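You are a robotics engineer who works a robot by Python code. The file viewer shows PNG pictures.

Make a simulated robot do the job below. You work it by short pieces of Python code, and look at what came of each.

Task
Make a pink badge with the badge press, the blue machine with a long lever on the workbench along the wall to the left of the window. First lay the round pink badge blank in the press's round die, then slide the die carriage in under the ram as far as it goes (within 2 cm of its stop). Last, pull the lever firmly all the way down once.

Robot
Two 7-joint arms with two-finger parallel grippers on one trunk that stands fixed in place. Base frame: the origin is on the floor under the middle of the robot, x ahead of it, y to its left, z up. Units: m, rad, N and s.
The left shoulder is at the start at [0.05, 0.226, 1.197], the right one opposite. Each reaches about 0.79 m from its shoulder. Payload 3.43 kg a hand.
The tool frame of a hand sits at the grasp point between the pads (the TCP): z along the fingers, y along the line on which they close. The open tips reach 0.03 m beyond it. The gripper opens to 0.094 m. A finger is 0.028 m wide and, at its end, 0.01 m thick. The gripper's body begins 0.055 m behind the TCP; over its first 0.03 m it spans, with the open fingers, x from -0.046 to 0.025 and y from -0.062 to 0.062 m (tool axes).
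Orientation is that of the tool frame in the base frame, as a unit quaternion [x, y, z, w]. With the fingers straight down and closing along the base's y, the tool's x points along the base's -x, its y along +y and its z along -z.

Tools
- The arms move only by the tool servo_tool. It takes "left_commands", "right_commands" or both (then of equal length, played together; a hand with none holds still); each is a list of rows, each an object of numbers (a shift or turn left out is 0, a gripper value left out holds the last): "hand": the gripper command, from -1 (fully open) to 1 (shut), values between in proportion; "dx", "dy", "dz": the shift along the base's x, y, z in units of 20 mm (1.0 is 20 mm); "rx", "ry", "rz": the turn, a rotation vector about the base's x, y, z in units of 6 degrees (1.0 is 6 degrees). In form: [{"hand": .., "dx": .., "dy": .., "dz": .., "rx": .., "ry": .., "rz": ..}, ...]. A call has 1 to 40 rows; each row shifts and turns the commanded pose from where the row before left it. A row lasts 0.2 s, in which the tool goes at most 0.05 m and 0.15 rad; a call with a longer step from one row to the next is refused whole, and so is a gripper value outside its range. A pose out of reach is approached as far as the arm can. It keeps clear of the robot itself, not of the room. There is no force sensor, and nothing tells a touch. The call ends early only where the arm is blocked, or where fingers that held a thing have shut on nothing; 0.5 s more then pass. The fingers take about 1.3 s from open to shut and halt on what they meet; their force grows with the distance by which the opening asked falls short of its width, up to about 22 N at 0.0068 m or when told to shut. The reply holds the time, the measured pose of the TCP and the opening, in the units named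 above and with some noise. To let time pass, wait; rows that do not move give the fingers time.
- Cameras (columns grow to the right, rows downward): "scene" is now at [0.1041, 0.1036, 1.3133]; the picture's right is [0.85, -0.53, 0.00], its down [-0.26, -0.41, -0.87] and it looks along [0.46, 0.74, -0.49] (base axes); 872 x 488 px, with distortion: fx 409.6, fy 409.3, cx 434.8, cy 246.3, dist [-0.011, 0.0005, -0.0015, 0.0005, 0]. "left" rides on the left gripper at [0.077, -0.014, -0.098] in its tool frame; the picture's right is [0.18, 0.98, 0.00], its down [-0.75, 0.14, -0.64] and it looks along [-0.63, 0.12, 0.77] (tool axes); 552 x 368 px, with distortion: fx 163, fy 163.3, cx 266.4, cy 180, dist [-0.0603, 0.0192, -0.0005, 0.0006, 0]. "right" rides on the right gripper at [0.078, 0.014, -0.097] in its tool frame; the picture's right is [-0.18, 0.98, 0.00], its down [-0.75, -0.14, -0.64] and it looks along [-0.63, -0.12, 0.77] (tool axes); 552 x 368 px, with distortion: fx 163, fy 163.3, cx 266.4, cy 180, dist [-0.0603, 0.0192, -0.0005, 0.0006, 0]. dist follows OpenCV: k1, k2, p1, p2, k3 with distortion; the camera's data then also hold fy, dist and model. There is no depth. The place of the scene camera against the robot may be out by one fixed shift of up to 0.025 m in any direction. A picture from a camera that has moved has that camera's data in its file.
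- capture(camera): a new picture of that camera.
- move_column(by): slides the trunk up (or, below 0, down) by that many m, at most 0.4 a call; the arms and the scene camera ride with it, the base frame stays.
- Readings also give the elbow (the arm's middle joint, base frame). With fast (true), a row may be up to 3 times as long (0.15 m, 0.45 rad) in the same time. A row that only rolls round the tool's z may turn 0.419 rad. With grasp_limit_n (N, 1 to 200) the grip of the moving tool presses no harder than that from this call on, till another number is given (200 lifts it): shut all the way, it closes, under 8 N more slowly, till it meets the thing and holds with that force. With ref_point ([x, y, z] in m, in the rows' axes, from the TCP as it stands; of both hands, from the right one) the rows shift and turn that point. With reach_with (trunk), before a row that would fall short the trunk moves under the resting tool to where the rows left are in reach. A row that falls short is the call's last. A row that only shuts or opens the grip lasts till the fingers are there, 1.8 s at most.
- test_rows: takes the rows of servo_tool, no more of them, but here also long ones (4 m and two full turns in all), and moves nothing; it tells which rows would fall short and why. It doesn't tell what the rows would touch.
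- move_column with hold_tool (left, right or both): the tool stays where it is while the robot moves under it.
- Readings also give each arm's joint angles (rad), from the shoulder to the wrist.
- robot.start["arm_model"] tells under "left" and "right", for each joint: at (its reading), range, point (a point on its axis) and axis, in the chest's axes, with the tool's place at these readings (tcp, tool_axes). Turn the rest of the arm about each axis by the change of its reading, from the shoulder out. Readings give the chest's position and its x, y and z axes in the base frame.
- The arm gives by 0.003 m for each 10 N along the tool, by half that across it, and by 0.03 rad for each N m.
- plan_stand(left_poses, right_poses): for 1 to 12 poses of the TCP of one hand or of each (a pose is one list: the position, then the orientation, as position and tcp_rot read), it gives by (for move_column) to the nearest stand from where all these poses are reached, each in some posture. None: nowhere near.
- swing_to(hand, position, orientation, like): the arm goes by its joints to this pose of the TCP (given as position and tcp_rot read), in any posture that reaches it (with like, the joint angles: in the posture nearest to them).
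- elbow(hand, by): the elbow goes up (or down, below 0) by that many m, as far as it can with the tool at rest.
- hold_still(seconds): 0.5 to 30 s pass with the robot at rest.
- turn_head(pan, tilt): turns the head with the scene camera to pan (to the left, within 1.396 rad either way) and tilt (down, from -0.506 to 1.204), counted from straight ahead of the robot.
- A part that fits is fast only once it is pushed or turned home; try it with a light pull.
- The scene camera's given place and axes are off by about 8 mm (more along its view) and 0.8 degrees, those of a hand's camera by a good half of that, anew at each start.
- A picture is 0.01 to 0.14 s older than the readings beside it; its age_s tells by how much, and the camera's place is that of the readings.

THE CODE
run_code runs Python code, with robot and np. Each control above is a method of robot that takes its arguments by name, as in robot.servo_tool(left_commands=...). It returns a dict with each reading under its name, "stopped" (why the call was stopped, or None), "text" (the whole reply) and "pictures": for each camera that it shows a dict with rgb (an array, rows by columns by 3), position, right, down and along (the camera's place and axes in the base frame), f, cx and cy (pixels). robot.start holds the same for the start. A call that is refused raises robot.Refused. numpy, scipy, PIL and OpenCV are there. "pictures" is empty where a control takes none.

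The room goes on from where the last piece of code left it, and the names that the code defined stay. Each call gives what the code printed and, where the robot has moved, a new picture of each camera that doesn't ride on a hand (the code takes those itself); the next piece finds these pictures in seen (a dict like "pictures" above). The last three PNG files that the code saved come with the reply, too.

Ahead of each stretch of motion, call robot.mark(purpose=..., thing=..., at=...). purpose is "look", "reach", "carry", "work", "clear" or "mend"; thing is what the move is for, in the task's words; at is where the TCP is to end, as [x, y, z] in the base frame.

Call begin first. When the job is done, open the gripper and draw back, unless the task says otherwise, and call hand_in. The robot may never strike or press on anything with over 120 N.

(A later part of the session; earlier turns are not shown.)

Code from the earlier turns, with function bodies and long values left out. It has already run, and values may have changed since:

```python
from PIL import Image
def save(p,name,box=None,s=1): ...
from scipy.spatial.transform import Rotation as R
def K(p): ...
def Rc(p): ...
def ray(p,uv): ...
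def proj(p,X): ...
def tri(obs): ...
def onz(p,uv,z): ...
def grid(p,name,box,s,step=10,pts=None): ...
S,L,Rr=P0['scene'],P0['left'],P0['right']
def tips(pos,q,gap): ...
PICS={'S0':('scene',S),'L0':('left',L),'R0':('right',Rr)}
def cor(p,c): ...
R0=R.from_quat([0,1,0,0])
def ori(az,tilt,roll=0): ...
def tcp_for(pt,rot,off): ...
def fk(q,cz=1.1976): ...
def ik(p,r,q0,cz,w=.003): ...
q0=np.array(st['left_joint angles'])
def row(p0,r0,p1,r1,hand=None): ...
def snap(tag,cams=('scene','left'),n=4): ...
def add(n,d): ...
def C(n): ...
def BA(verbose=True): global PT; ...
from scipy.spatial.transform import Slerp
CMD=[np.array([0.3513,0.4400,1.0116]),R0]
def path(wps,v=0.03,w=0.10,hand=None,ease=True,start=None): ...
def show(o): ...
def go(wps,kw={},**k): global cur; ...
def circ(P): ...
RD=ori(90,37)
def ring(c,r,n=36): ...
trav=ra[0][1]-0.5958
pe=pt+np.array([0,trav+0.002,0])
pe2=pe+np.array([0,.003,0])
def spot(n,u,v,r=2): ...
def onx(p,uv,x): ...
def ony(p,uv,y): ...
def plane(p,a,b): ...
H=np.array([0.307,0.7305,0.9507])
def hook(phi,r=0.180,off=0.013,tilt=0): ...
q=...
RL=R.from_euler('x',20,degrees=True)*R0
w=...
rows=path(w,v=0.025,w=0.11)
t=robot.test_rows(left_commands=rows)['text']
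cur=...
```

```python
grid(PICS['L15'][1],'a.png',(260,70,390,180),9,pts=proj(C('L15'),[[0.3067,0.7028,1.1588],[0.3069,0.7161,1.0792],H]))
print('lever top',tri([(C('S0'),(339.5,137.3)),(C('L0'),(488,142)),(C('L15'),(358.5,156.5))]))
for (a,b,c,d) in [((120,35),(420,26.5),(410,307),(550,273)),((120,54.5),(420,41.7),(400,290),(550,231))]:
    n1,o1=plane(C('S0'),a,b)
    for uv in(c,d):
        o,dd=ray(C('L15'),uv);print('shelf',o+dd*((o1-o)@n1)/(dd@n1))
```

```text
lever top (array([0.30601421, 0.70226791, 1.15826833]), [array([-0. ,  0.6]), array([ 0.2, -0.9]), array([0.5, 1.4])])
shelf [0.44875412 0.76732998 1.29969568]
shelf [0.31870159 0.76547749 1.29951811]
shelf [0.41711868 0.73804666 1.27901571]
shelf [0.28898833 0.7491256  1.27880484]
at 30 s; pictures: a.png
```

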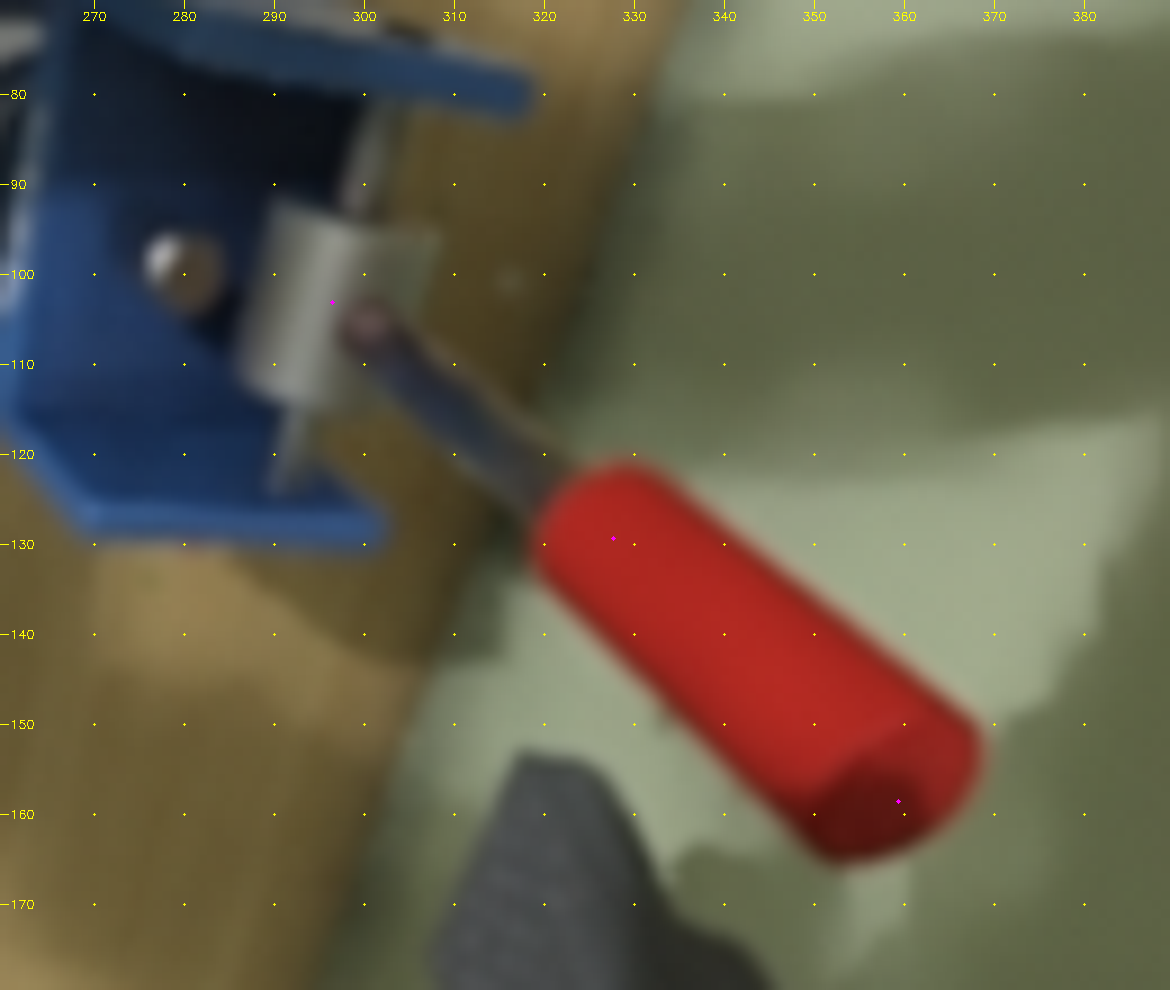

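```python
H=np.array([0.3068,0.7305,0.9507])
def tl(ph): return float(np.interp(ph,[20,70],[20,8]))
def arc(a,b,step=3): return [hook(ph,tilt=tl(ph)) for ph in np.linspace(a,b,max(2,int(abs(b-a)/step)+1))[1:]]
p4=hook(4,tilt=20)[0];print(p4)
w=[(np.array([.3068,.615,1.19]),RL),(np.array([.3068,.664,1.19]),RL),(np.array([.3068,.674,1.178]),RL),(p4,RL)]
t=robot.test_rows(left_commands=path(w+arc(4,110),v=0.02))['text'];print(t)
if 'every row' in t:
    robot.mark(purpose='reach',thing='lever',at=p4.tolist())
    go(w,v=0.018)
    snap('16',('left','scene'))
    grid(PICS['L16'][1],'a.png',(180,60,390,230),5)
    grid(PICS['S16'][1],'b.png',(280,60,440,360),4)
```

```text
[0.3068     0.67648601 1.1432842 ]
every row is in reach
stopped None t 31.7 pos [0.3057, 0.6771, 1.1416] err [-0.0011  0.0006 -0.0017] rot err [ 0.005 -0.     0.002] gap 0.0933 q [0.202, 2.107, -0.405, 1.389, 1.782, -1.396, -0.319] elbow [0.0377, 0.4895, 1.3253] chest [0.0008, 0.0001, 1.1764]
left [0. 0. 0.] [0.2305 0.6296 1.2304]
scene [0. 0. 0.] [0.104  0.1036 1.2936]
at 32 s; pictures: scene, a.png, b.png
```

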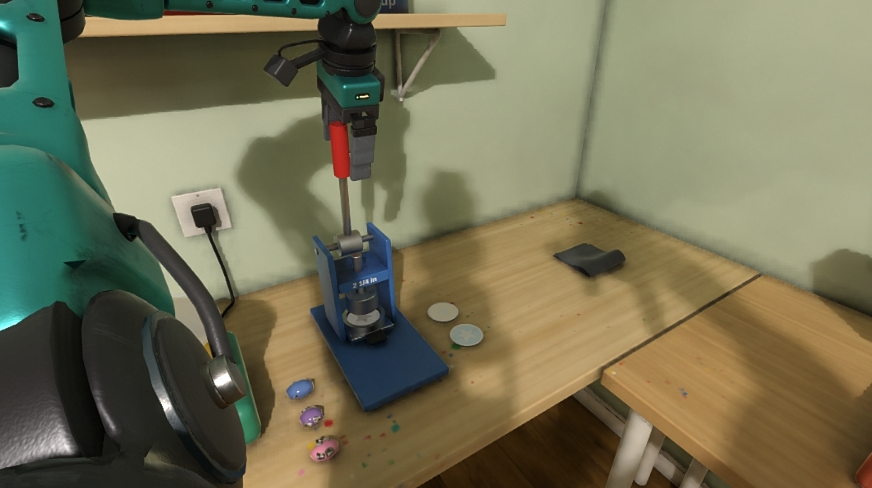

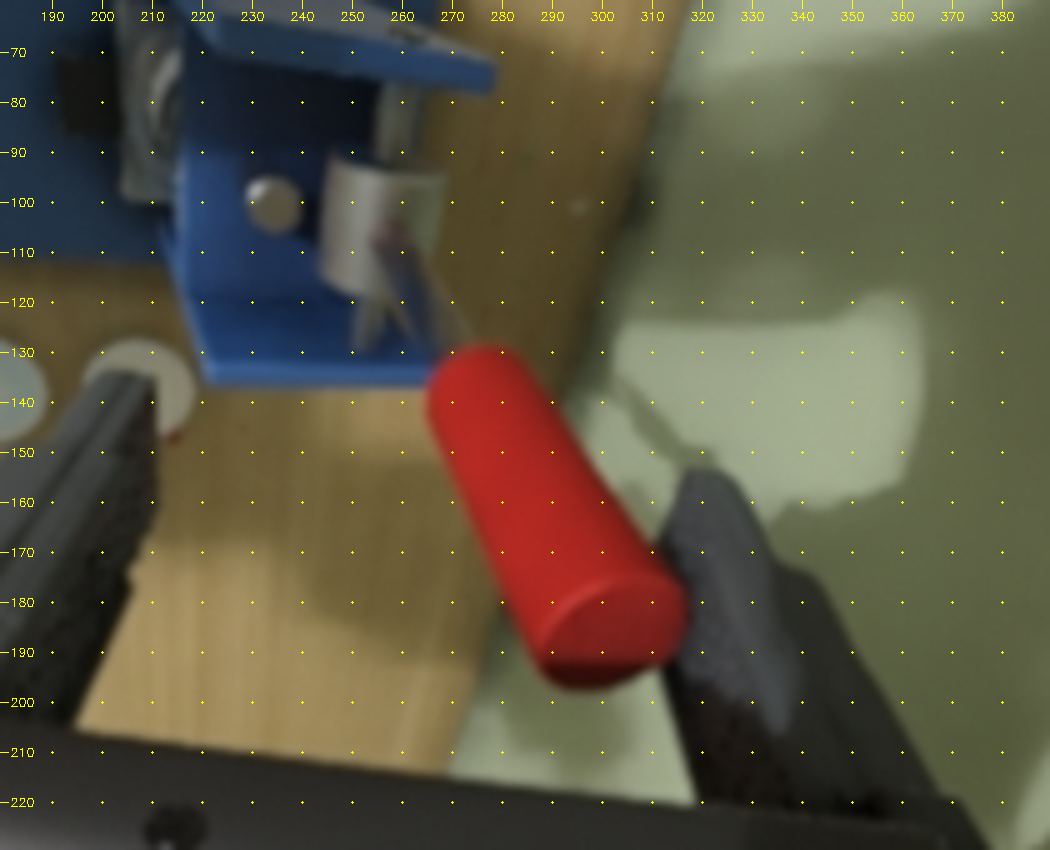

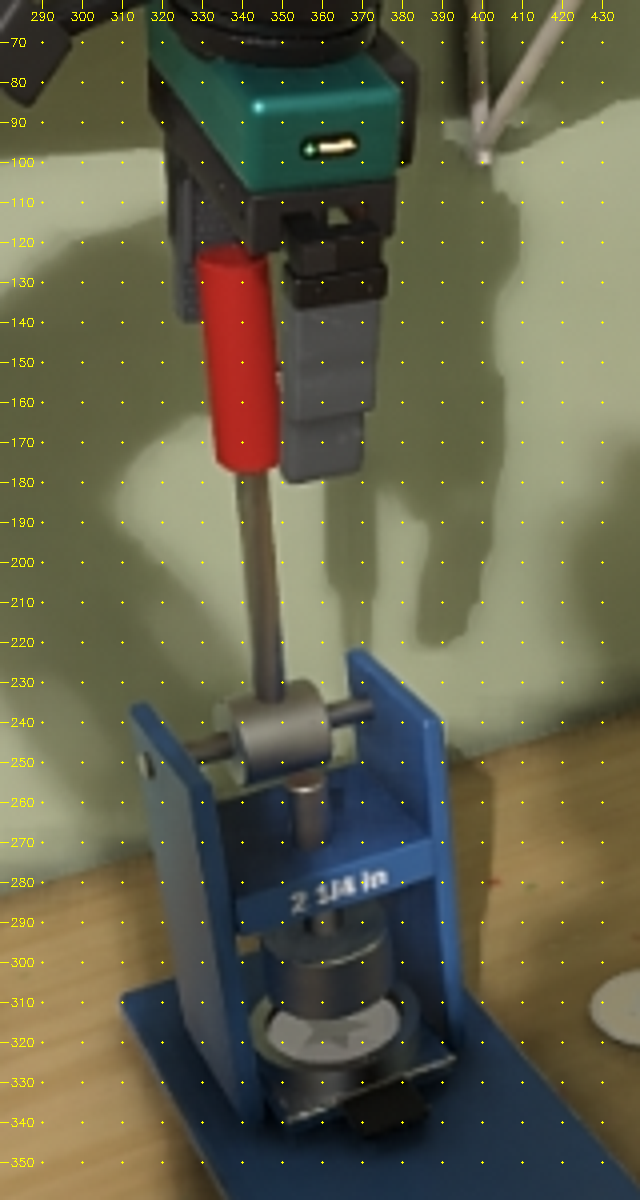

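```python
def state():
    r_=R.from_quat(cur['left_tcp_rot']);tp=np.array(cur['left_position'])+r_.apply([0,.047,.03])-H
    rr=np.hypot(tp[1],tp[2]);print('phi',np.degrees(np.arctan2(-tp[1],tp[2])+np.arcsin(.013/rr)),'r',rr,'x',tp[0])
def lev(ph):
    f=np.radians(ph);return [H+r*np.array([0,-np.sin(f),np.cos(f)]) for r in(.05,.09,.13,.17,.21)]
robot.mark(purpose='work',thing='lever',at=hook(90,tilt=8)[0].tolist())
go(arc(4,55),v=0.015);state()
snap('17',('left','scene'))
grid(PICS['L17'][1],'a.png',(180,30,440,230),4,pts=proj(C('L17'),lev(55)))
grid(PICS['S17'][1],'b.png',(290,150,440,360),6,pts=proj(C('S17'),lev(55)))
```

```text
stopped None t 34.2 pos [0.3065, 0.5392, 1.0892] err [-0.0003  0.0008  0.0047] rot err [ 0.03  -0.005  0.006] gap 0.094 q [0.3, 2.162, -0.464, 1.878, 1.85, -1.328, 0.079] elbow [0.018, 0.4861, 1.3376] chest [-0.0013, 0.0014, 1.177]
phi 53.1546964685376 r 0.18346087398458732 x -0.0005036521603413169
left [0. 0. 0.] [0.2299 0.5025 1.18  ]
scene [0. 0. 0.] [0.1038 0.1034 1.2928]
at 34 s; pictures: scene, a.png, b.png
```

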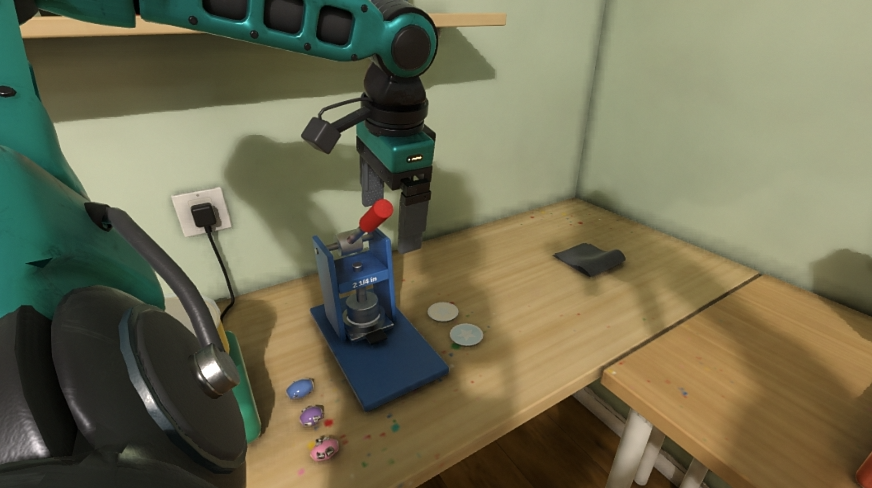

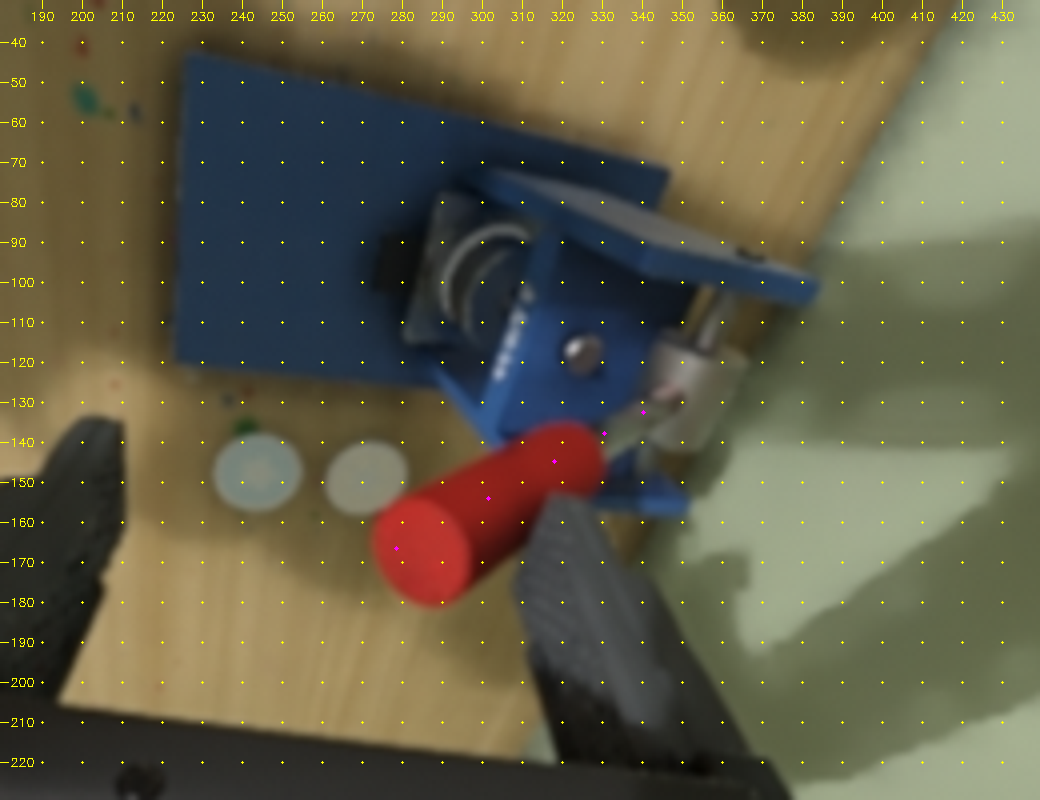

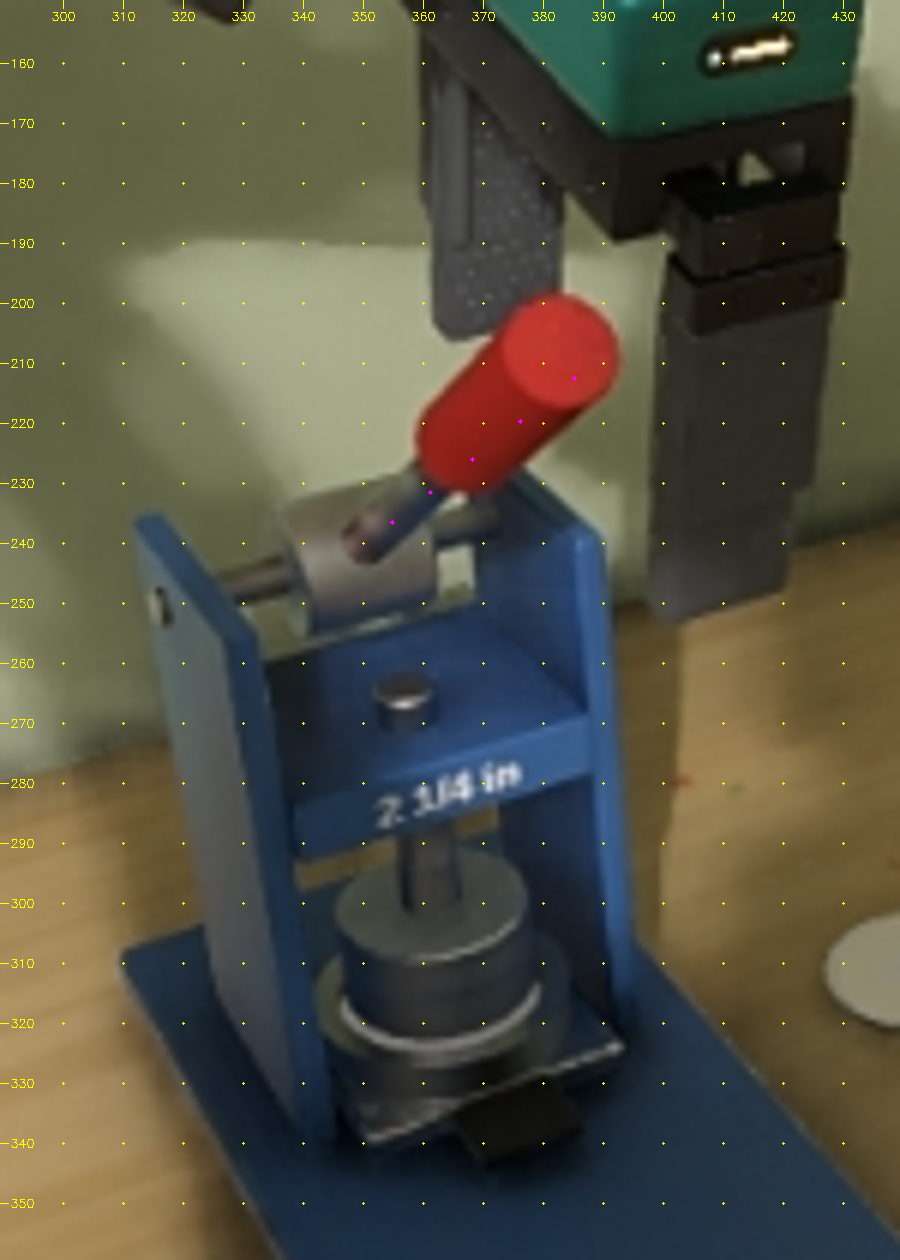

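```python
def tl(ph): return float(np.interp(ph,[20,55,77],[20,11.6,0]))
def ramz(n,uv): return ony(C(n),uv,0.695)[2]
print(ramz('S16',(356.3,254.8)),ramz('S17',(356.6,264.8)))
go(arc(55,77,2),v=0.009);state()
snap('18',('left','scene'))
grid(PICS['L18'][1],'a.png',(180,30,440,230),4,pts=proj(C('L18'),lev(77)))
grid(PICS['S18'][1],'b.png',(290,190,450,360),7,pts=proj(C('S18'),lev(77)))
```

```text
0.9429073784577484 0.9230721999714702
stopped None t 36.1 pos [0.3072, 0.5124, 1.045] err [0.0004 0.0014 0.0111] rot err [ 0.046 -0.004  0.008] gap 0.094 q [0.335, 2.054, -0.543, 1.88, 1.923, -1.288, 0.065] elbow [0.0246, 0.4998, 1.3065] chest [-0.0014, -0.0009, 1.1771]
phi 72.70056511546322 r 0.18232812327201667 x 0.00013430186827428914
left [0. 0. 0.] [0.2308 0.4942 1.141 ]
scene [0. 0. 0.] [0.1027 0.1023 1.2931]
at 36 s; pictures: scene, a.png, b.png
```

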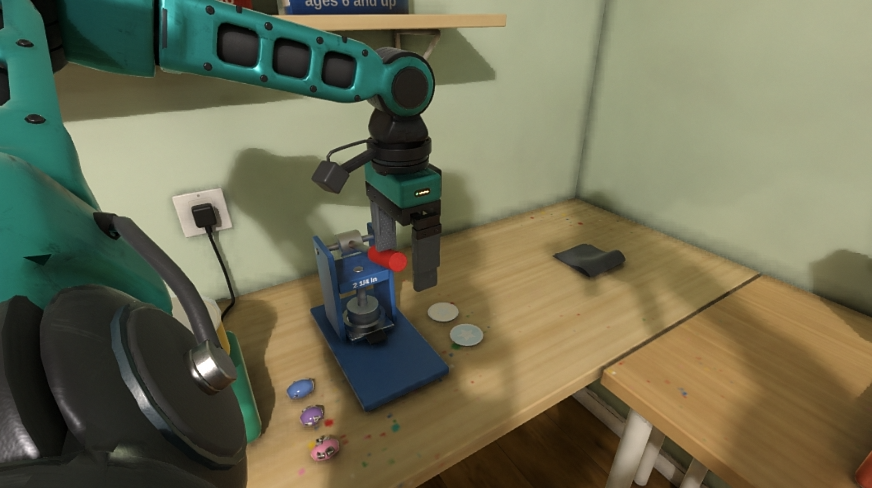

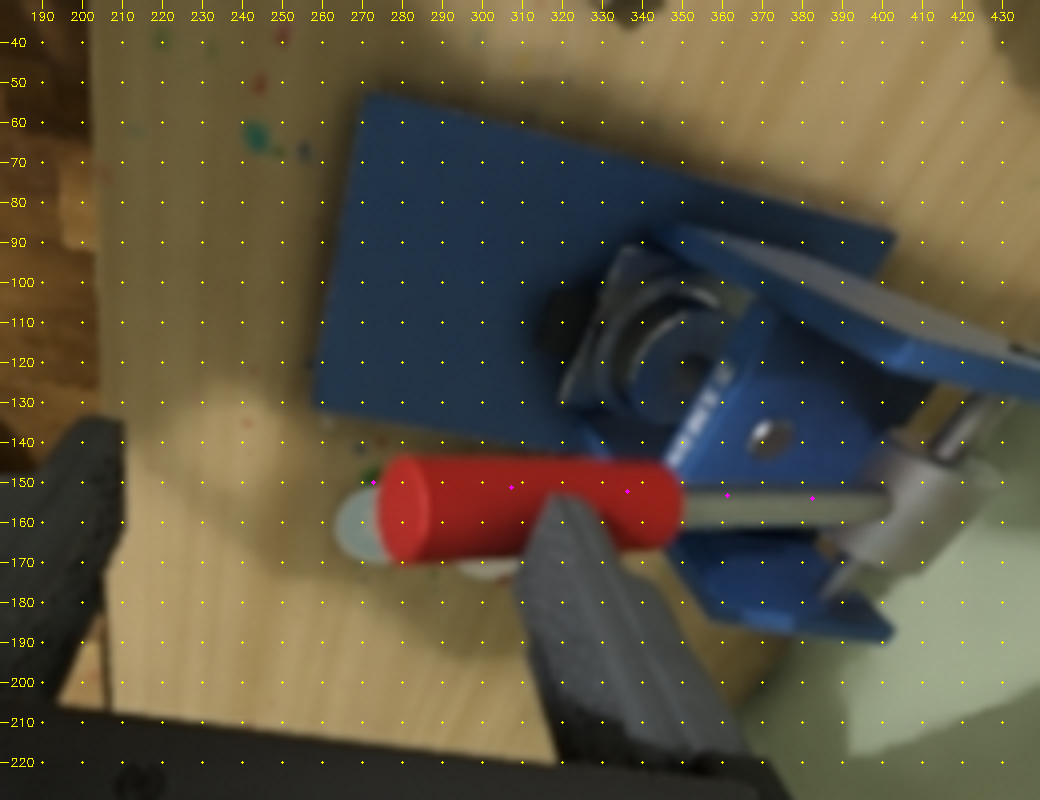

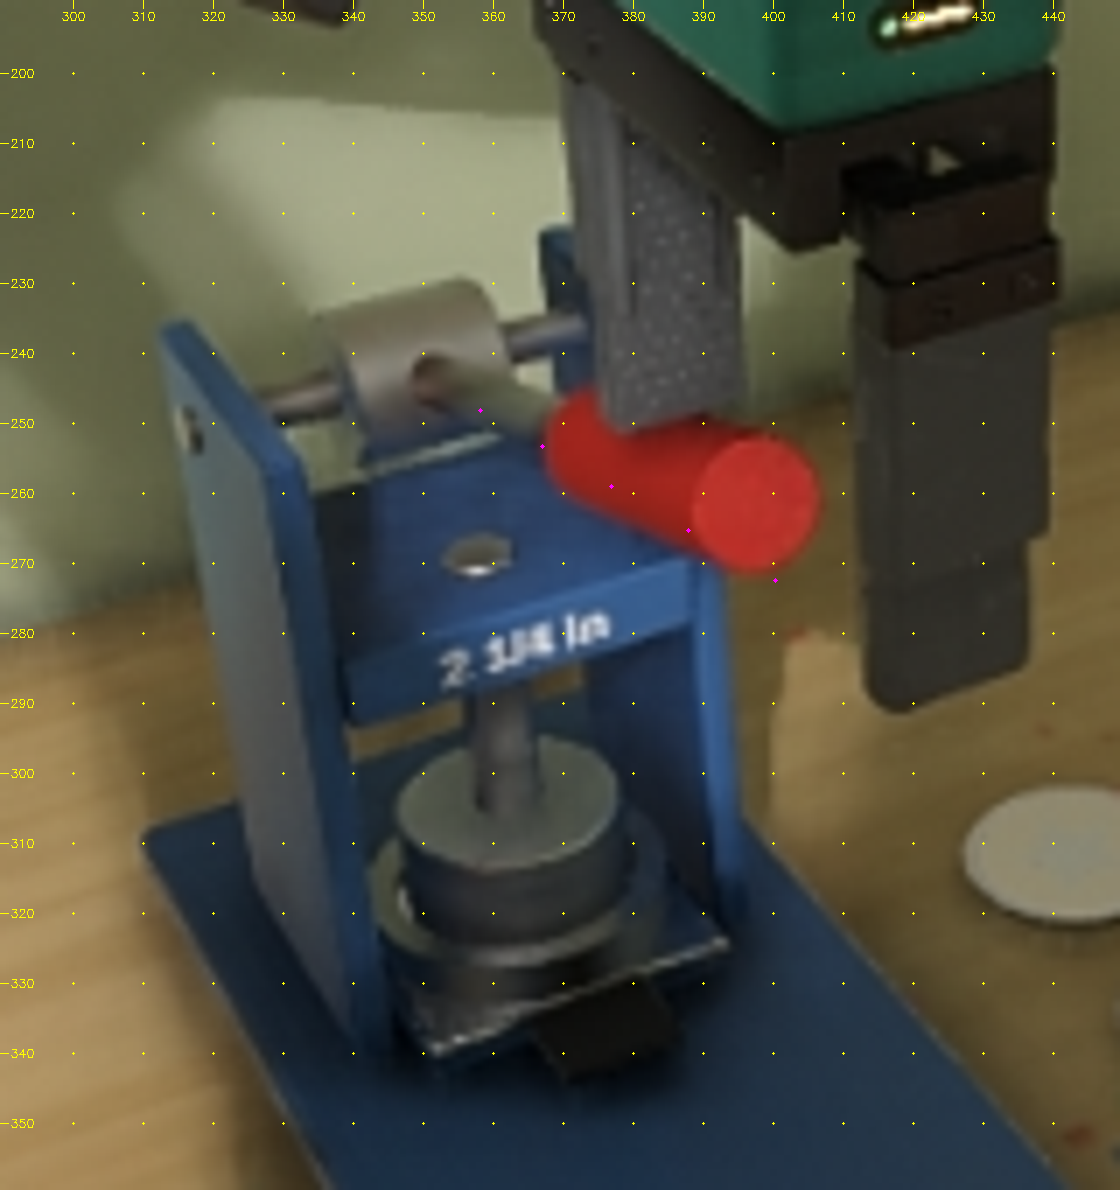

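```python
def phi_now():
    r_=R.from_quat(cur['left_tcp_rot']);tp=np.array(cur['left_position'])+r_.apply([0,.047,.03])-H
    return np.degrees(np.arctan2(-tp[1],tp[2])+np.arcsin(.013/np.hypot(tp[1],tp[2])))
PH=77.
for i in range(6):
    a0=phi_now();go(arc(PH,PH+2.5,1),v=0.005);PH+=2.5;state()
    lag=cur['left_position'][2]-CMD[0][2]
    if cur['stopped'] or lag>0.017 or phi_now()-a0<0.6:break
snap('19',('left','scene'))
grid(PICS['L19'][1],'a.png',(180,30,440,230),4,pts=proj(C('L19'),lev(phi_now())))
grid(PICS['S19'][1],'b.png',(290,190,450,360),7,pts=proj(C('S19'),lev(phi_now())))
print(PH)
```

```text
stopped None t 36.9 pos [0.3068, 0.5122, 1.0429] err [0.     0.0033 0.0166] rot err [ 0.068 -0.012  0.01 ] gap 0.094 q [0.333, 2.059, -0.548, 1.899, 1.899, -1.269, 0.086] elbow [0.0212, 0.5001, 1.3105] chest [-0.0011, -0.002, 1.177]
phi 72.97321492637032 r 0.18158098209348322 x -0.00013937499124316854
left [0. 0. 0.] [0.2308 0.4905 1.14  ]
scene [0. 0. 0.] [0.1021 0.1015 1.2933]
79.5
at 37 s; pictures: scene, a.png, b.png
```

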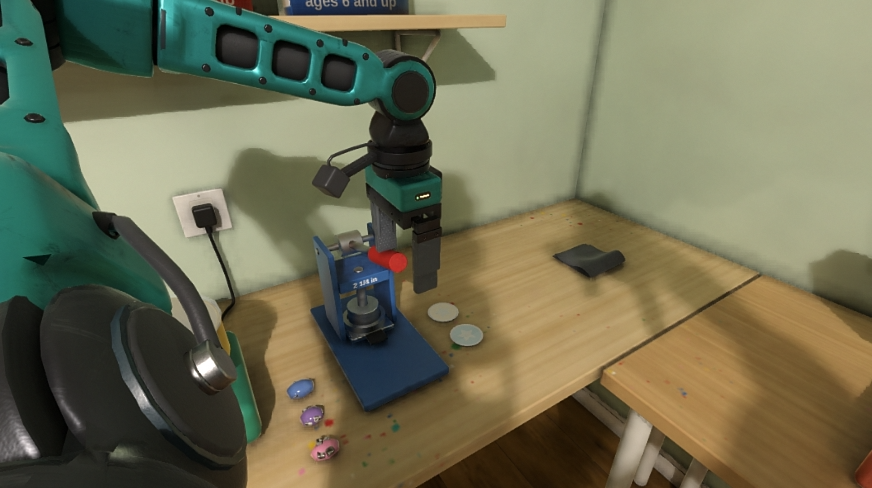

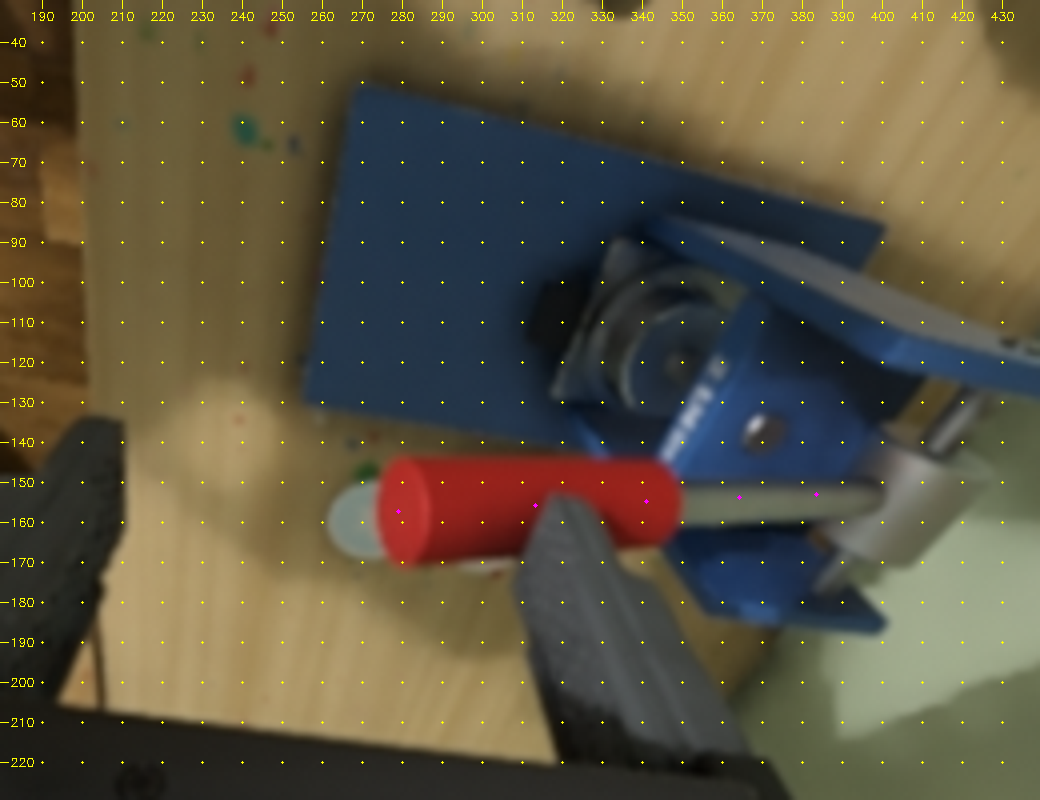

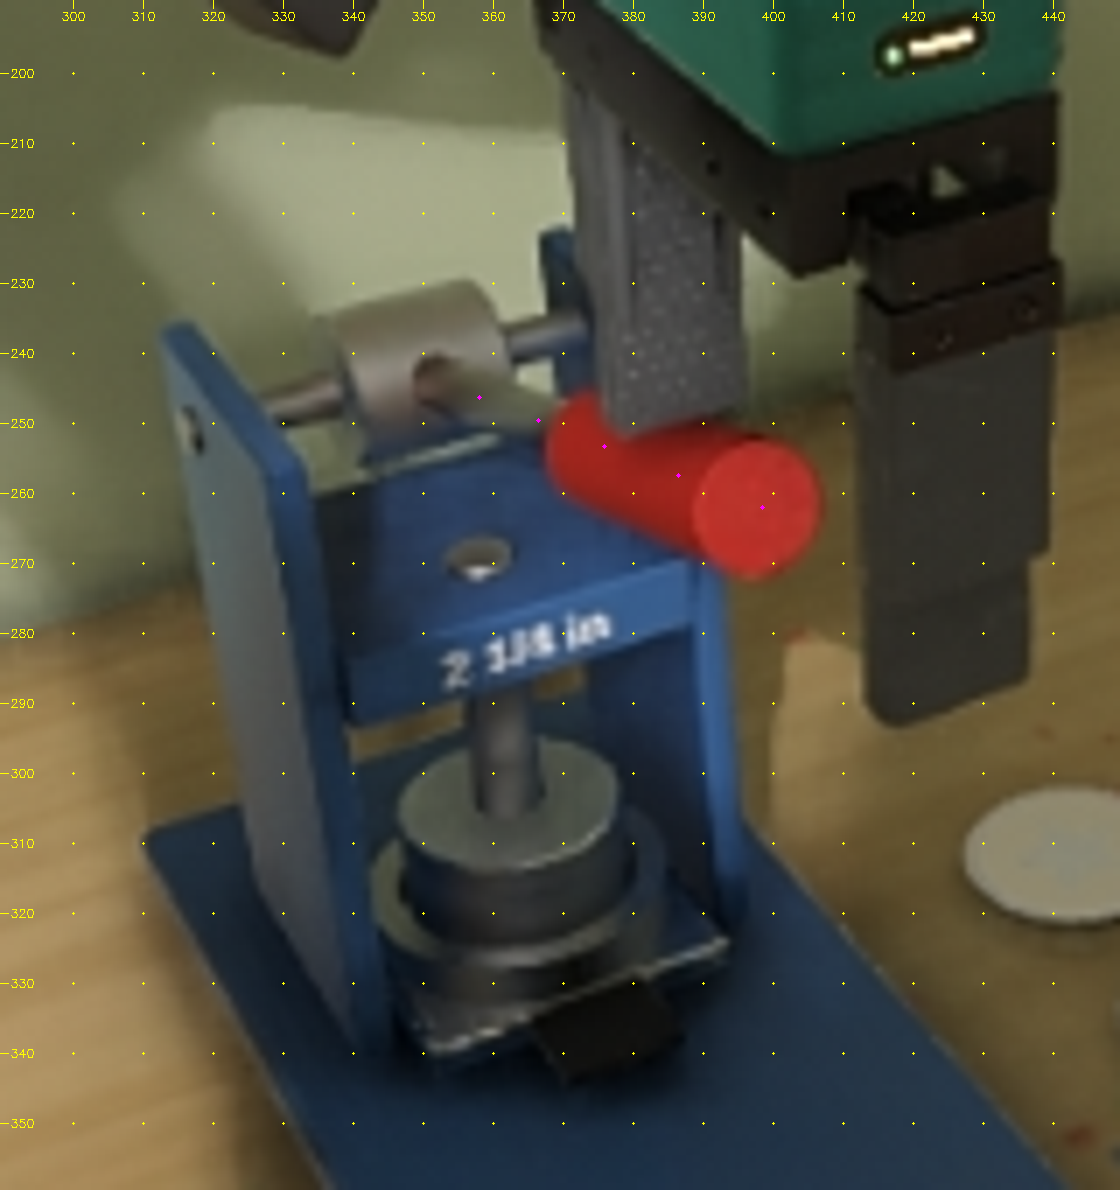

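```python
def crop(n,box,s,g=1.6):
    im=Image.fromarray(np.clip(PICS[n][1]['rgb']*float(g),0,255).astype(np.uint8)).crop(box);return np.array(im.resize((im.width*s,im.height*s),Image.BICUBIC))
Image.fromarray(np.vstack([np.hstack([crop(n,(335,288,395,343),10) for n in['S18','S19']]),np.hstack([crop(n,(315,85,375,140),10) for n in['L18','L19']])])).save('a.png')
```

```text
at 37 s; pictures: a.png
```

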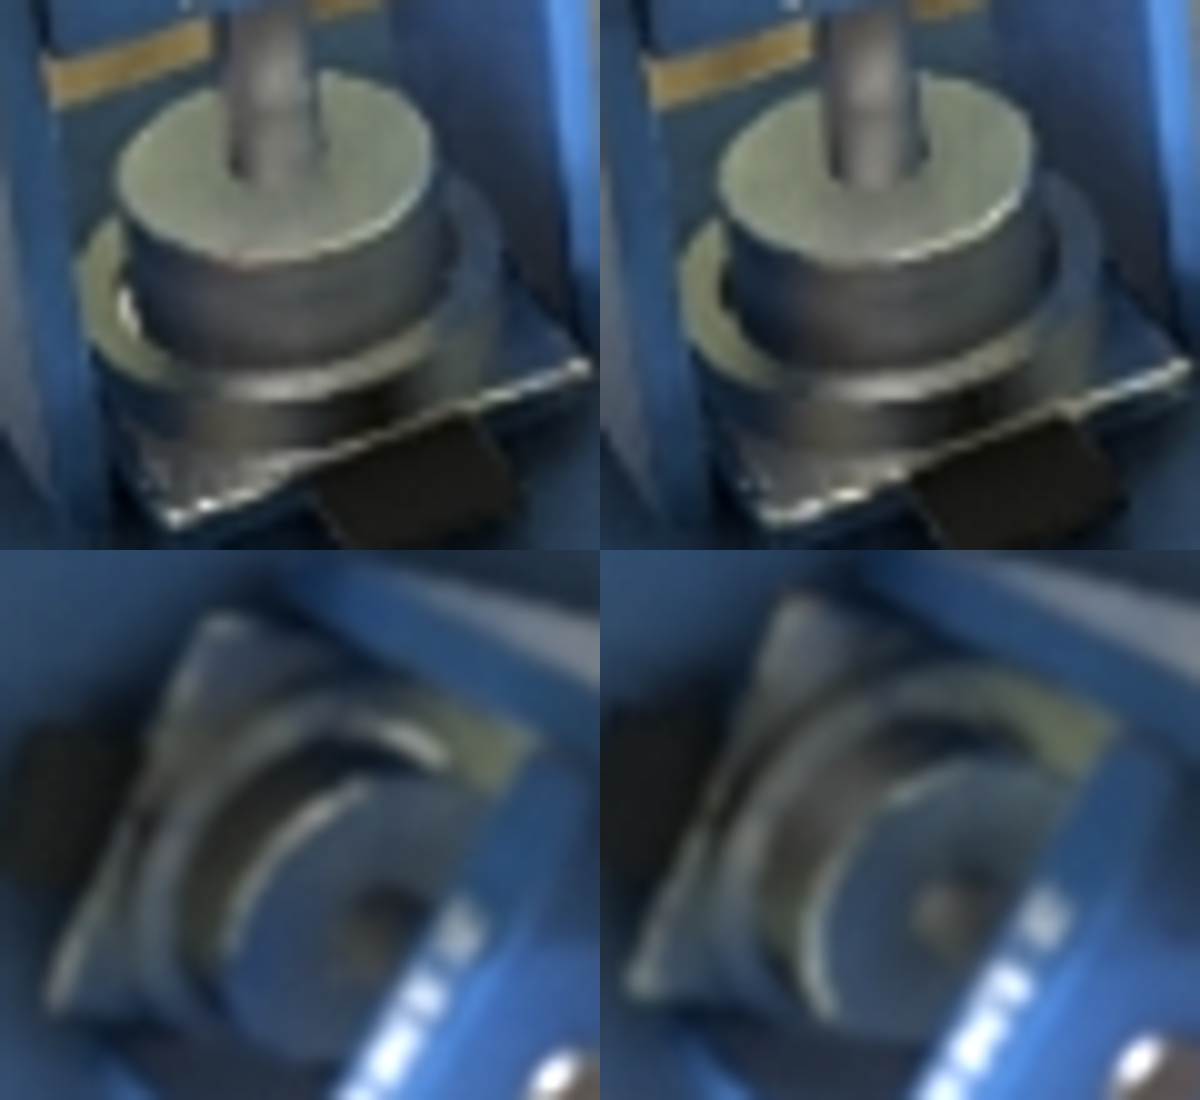

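```python
robot.mark(purpose='work',thing='lever',at=p4.tolist())
go(arc(PH,4),v=0.016);state()
snap('20',('left','scene'))
Image.fromarray(np.hstack([crop(n,(335,288,395,343),10,1.3) for n in['S16','S20']])).save('a.png')
grid(PICS['L20'][1],'b.png',(180,60,390,230),5)
```

```text
stopped None t 40.1 pos [0.3055, 0.6747, 1.1426] err [-0.0013 -0.0018 -0.0007] rot err [-0.001  0.002  0.002] gap 0.0936 q [0.209, 2.107, -0.408, 1.395, 1.785, -1.403, -0.321] elbow [0.0371, 0.4927, 1.3281] chest [0.0004, 0.0003, 1.179]
phi 4.591437733002311 r 0.1797165635427136 x -0.001445785257499832
left [0. 0. 0.] [0.2297 0.6267 1.2313]
scene [0. 0. 0.] [0.1041 0.1036 1.2936]
at 40 s; pictures: scene, a.png, b.png
```

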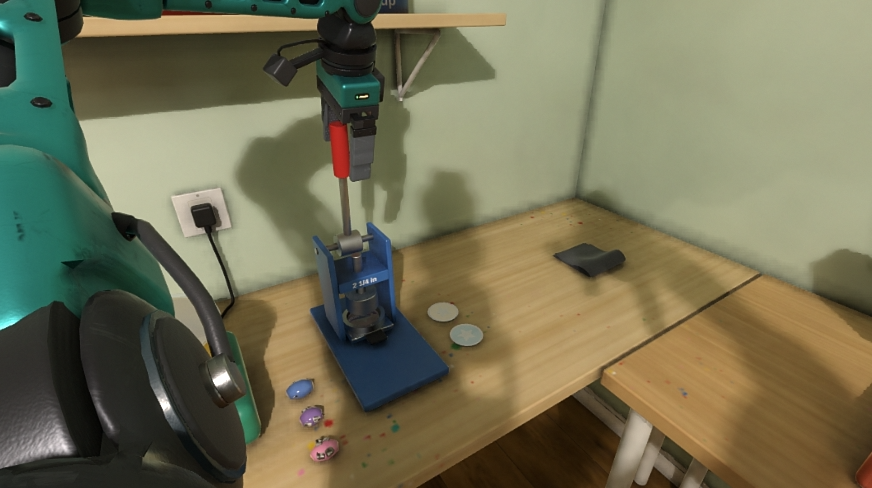

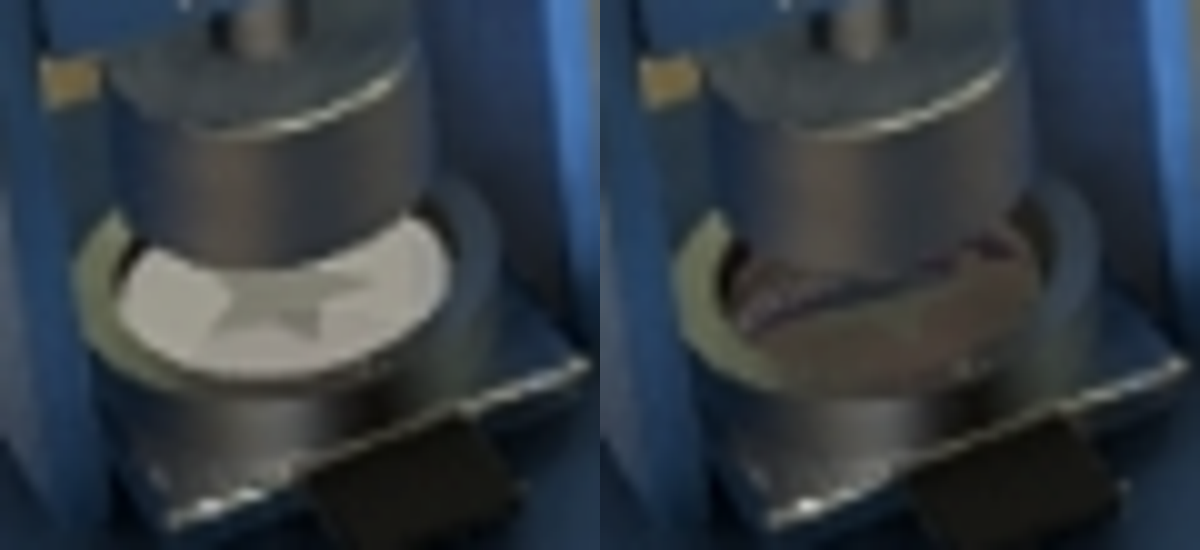

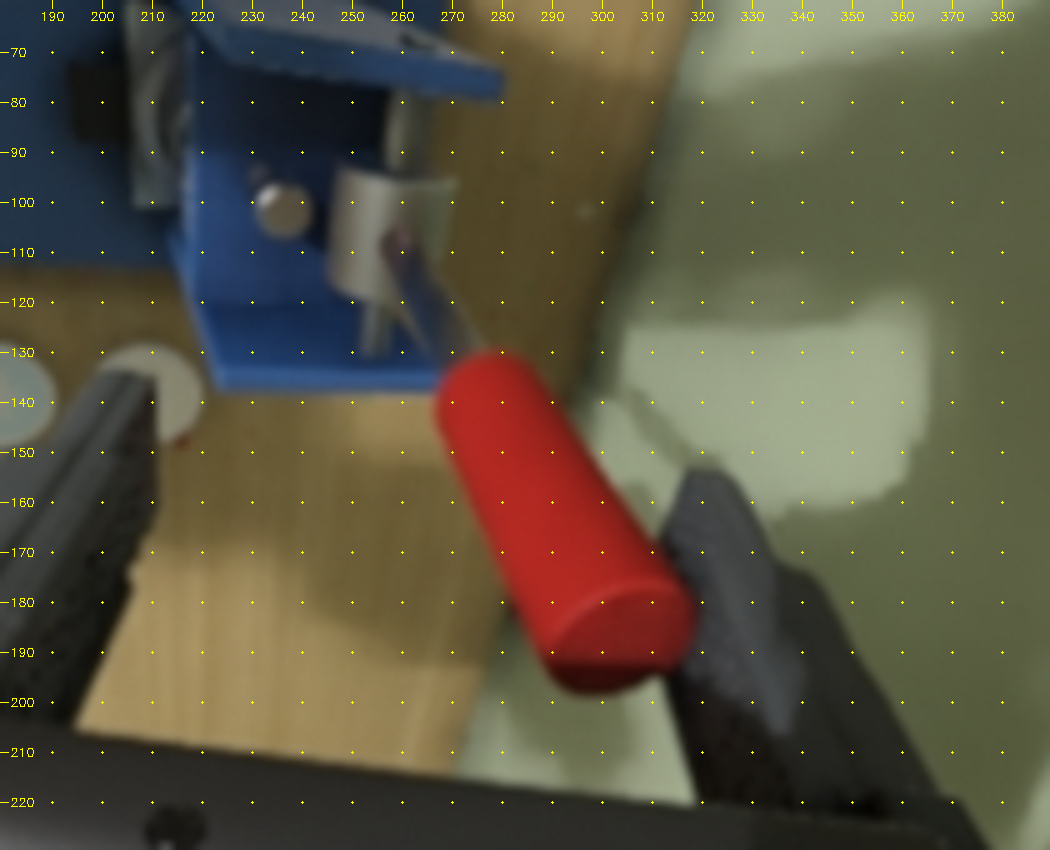

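```python
w=[(np.array([.3068,.674,1.178]),RL),(np.array([.3068,.664,1.19]),RL),(np.array([.3068,.61,1.195]),RL),(np.array([.33,.52,1.20]),RL)]
robot.mark(purpose='clear',thing='lever',at=w[-1][0].tolist())
go(w,v=0.022)
snap('21',('left','scene'))
grid(PICS['S21'][1],'a.png',(280,200,500,470),4,pts=proj(C('S21'),[PT[k]+[0,trav,0] for k in['carFL','carFR']]+[PT[k] for k in['baseFL','baseFR','baseBL','blue','white']]))
```

```text
stopped None t 42.4 pos [0.3325, 0.5198, 1.1994] err [ 0.0025 -0.0002 -0.0006] rot err [0.001 0.002 0.002] gap 0.0936 q [0.155, 2.311, -0.127, 1.744, 1.951, -1.536, 0.059] elbow [0.0389, 0.4501, 1.3799] chest [0.0004, 0.0004, 1.1788]
left [0. 0. 0.] [0.2574 0.4717 1.2869]
scene [0. 0. 0.] [0.1041 0.1037 1.2933]
at 42 s; pictures: scene, a.png
```

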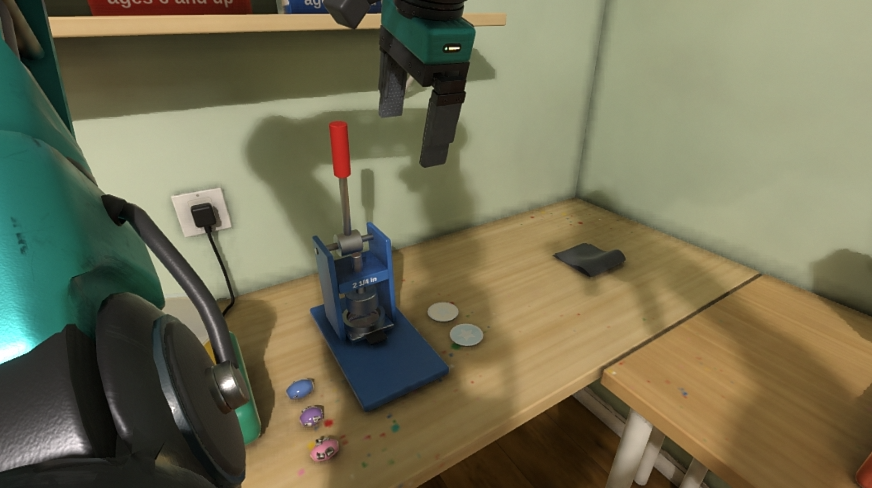

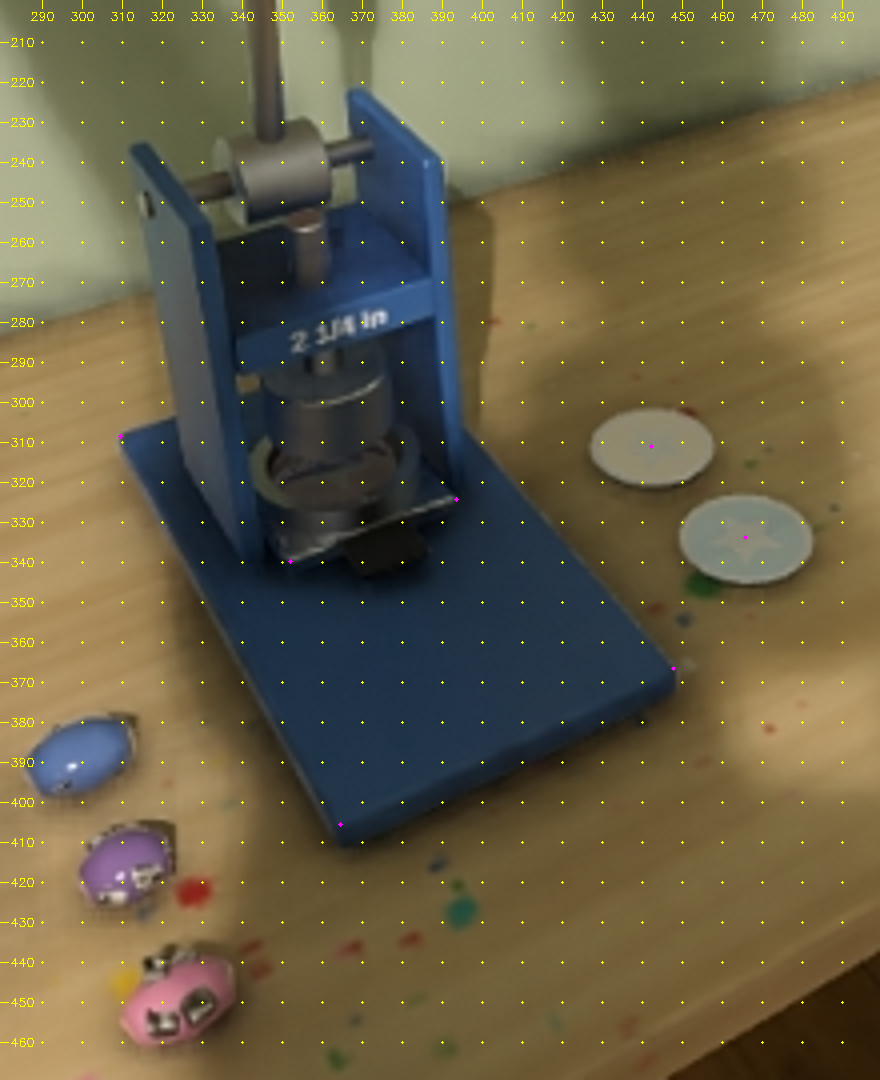

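Request:
hand_in()

```text
Handed in.
```

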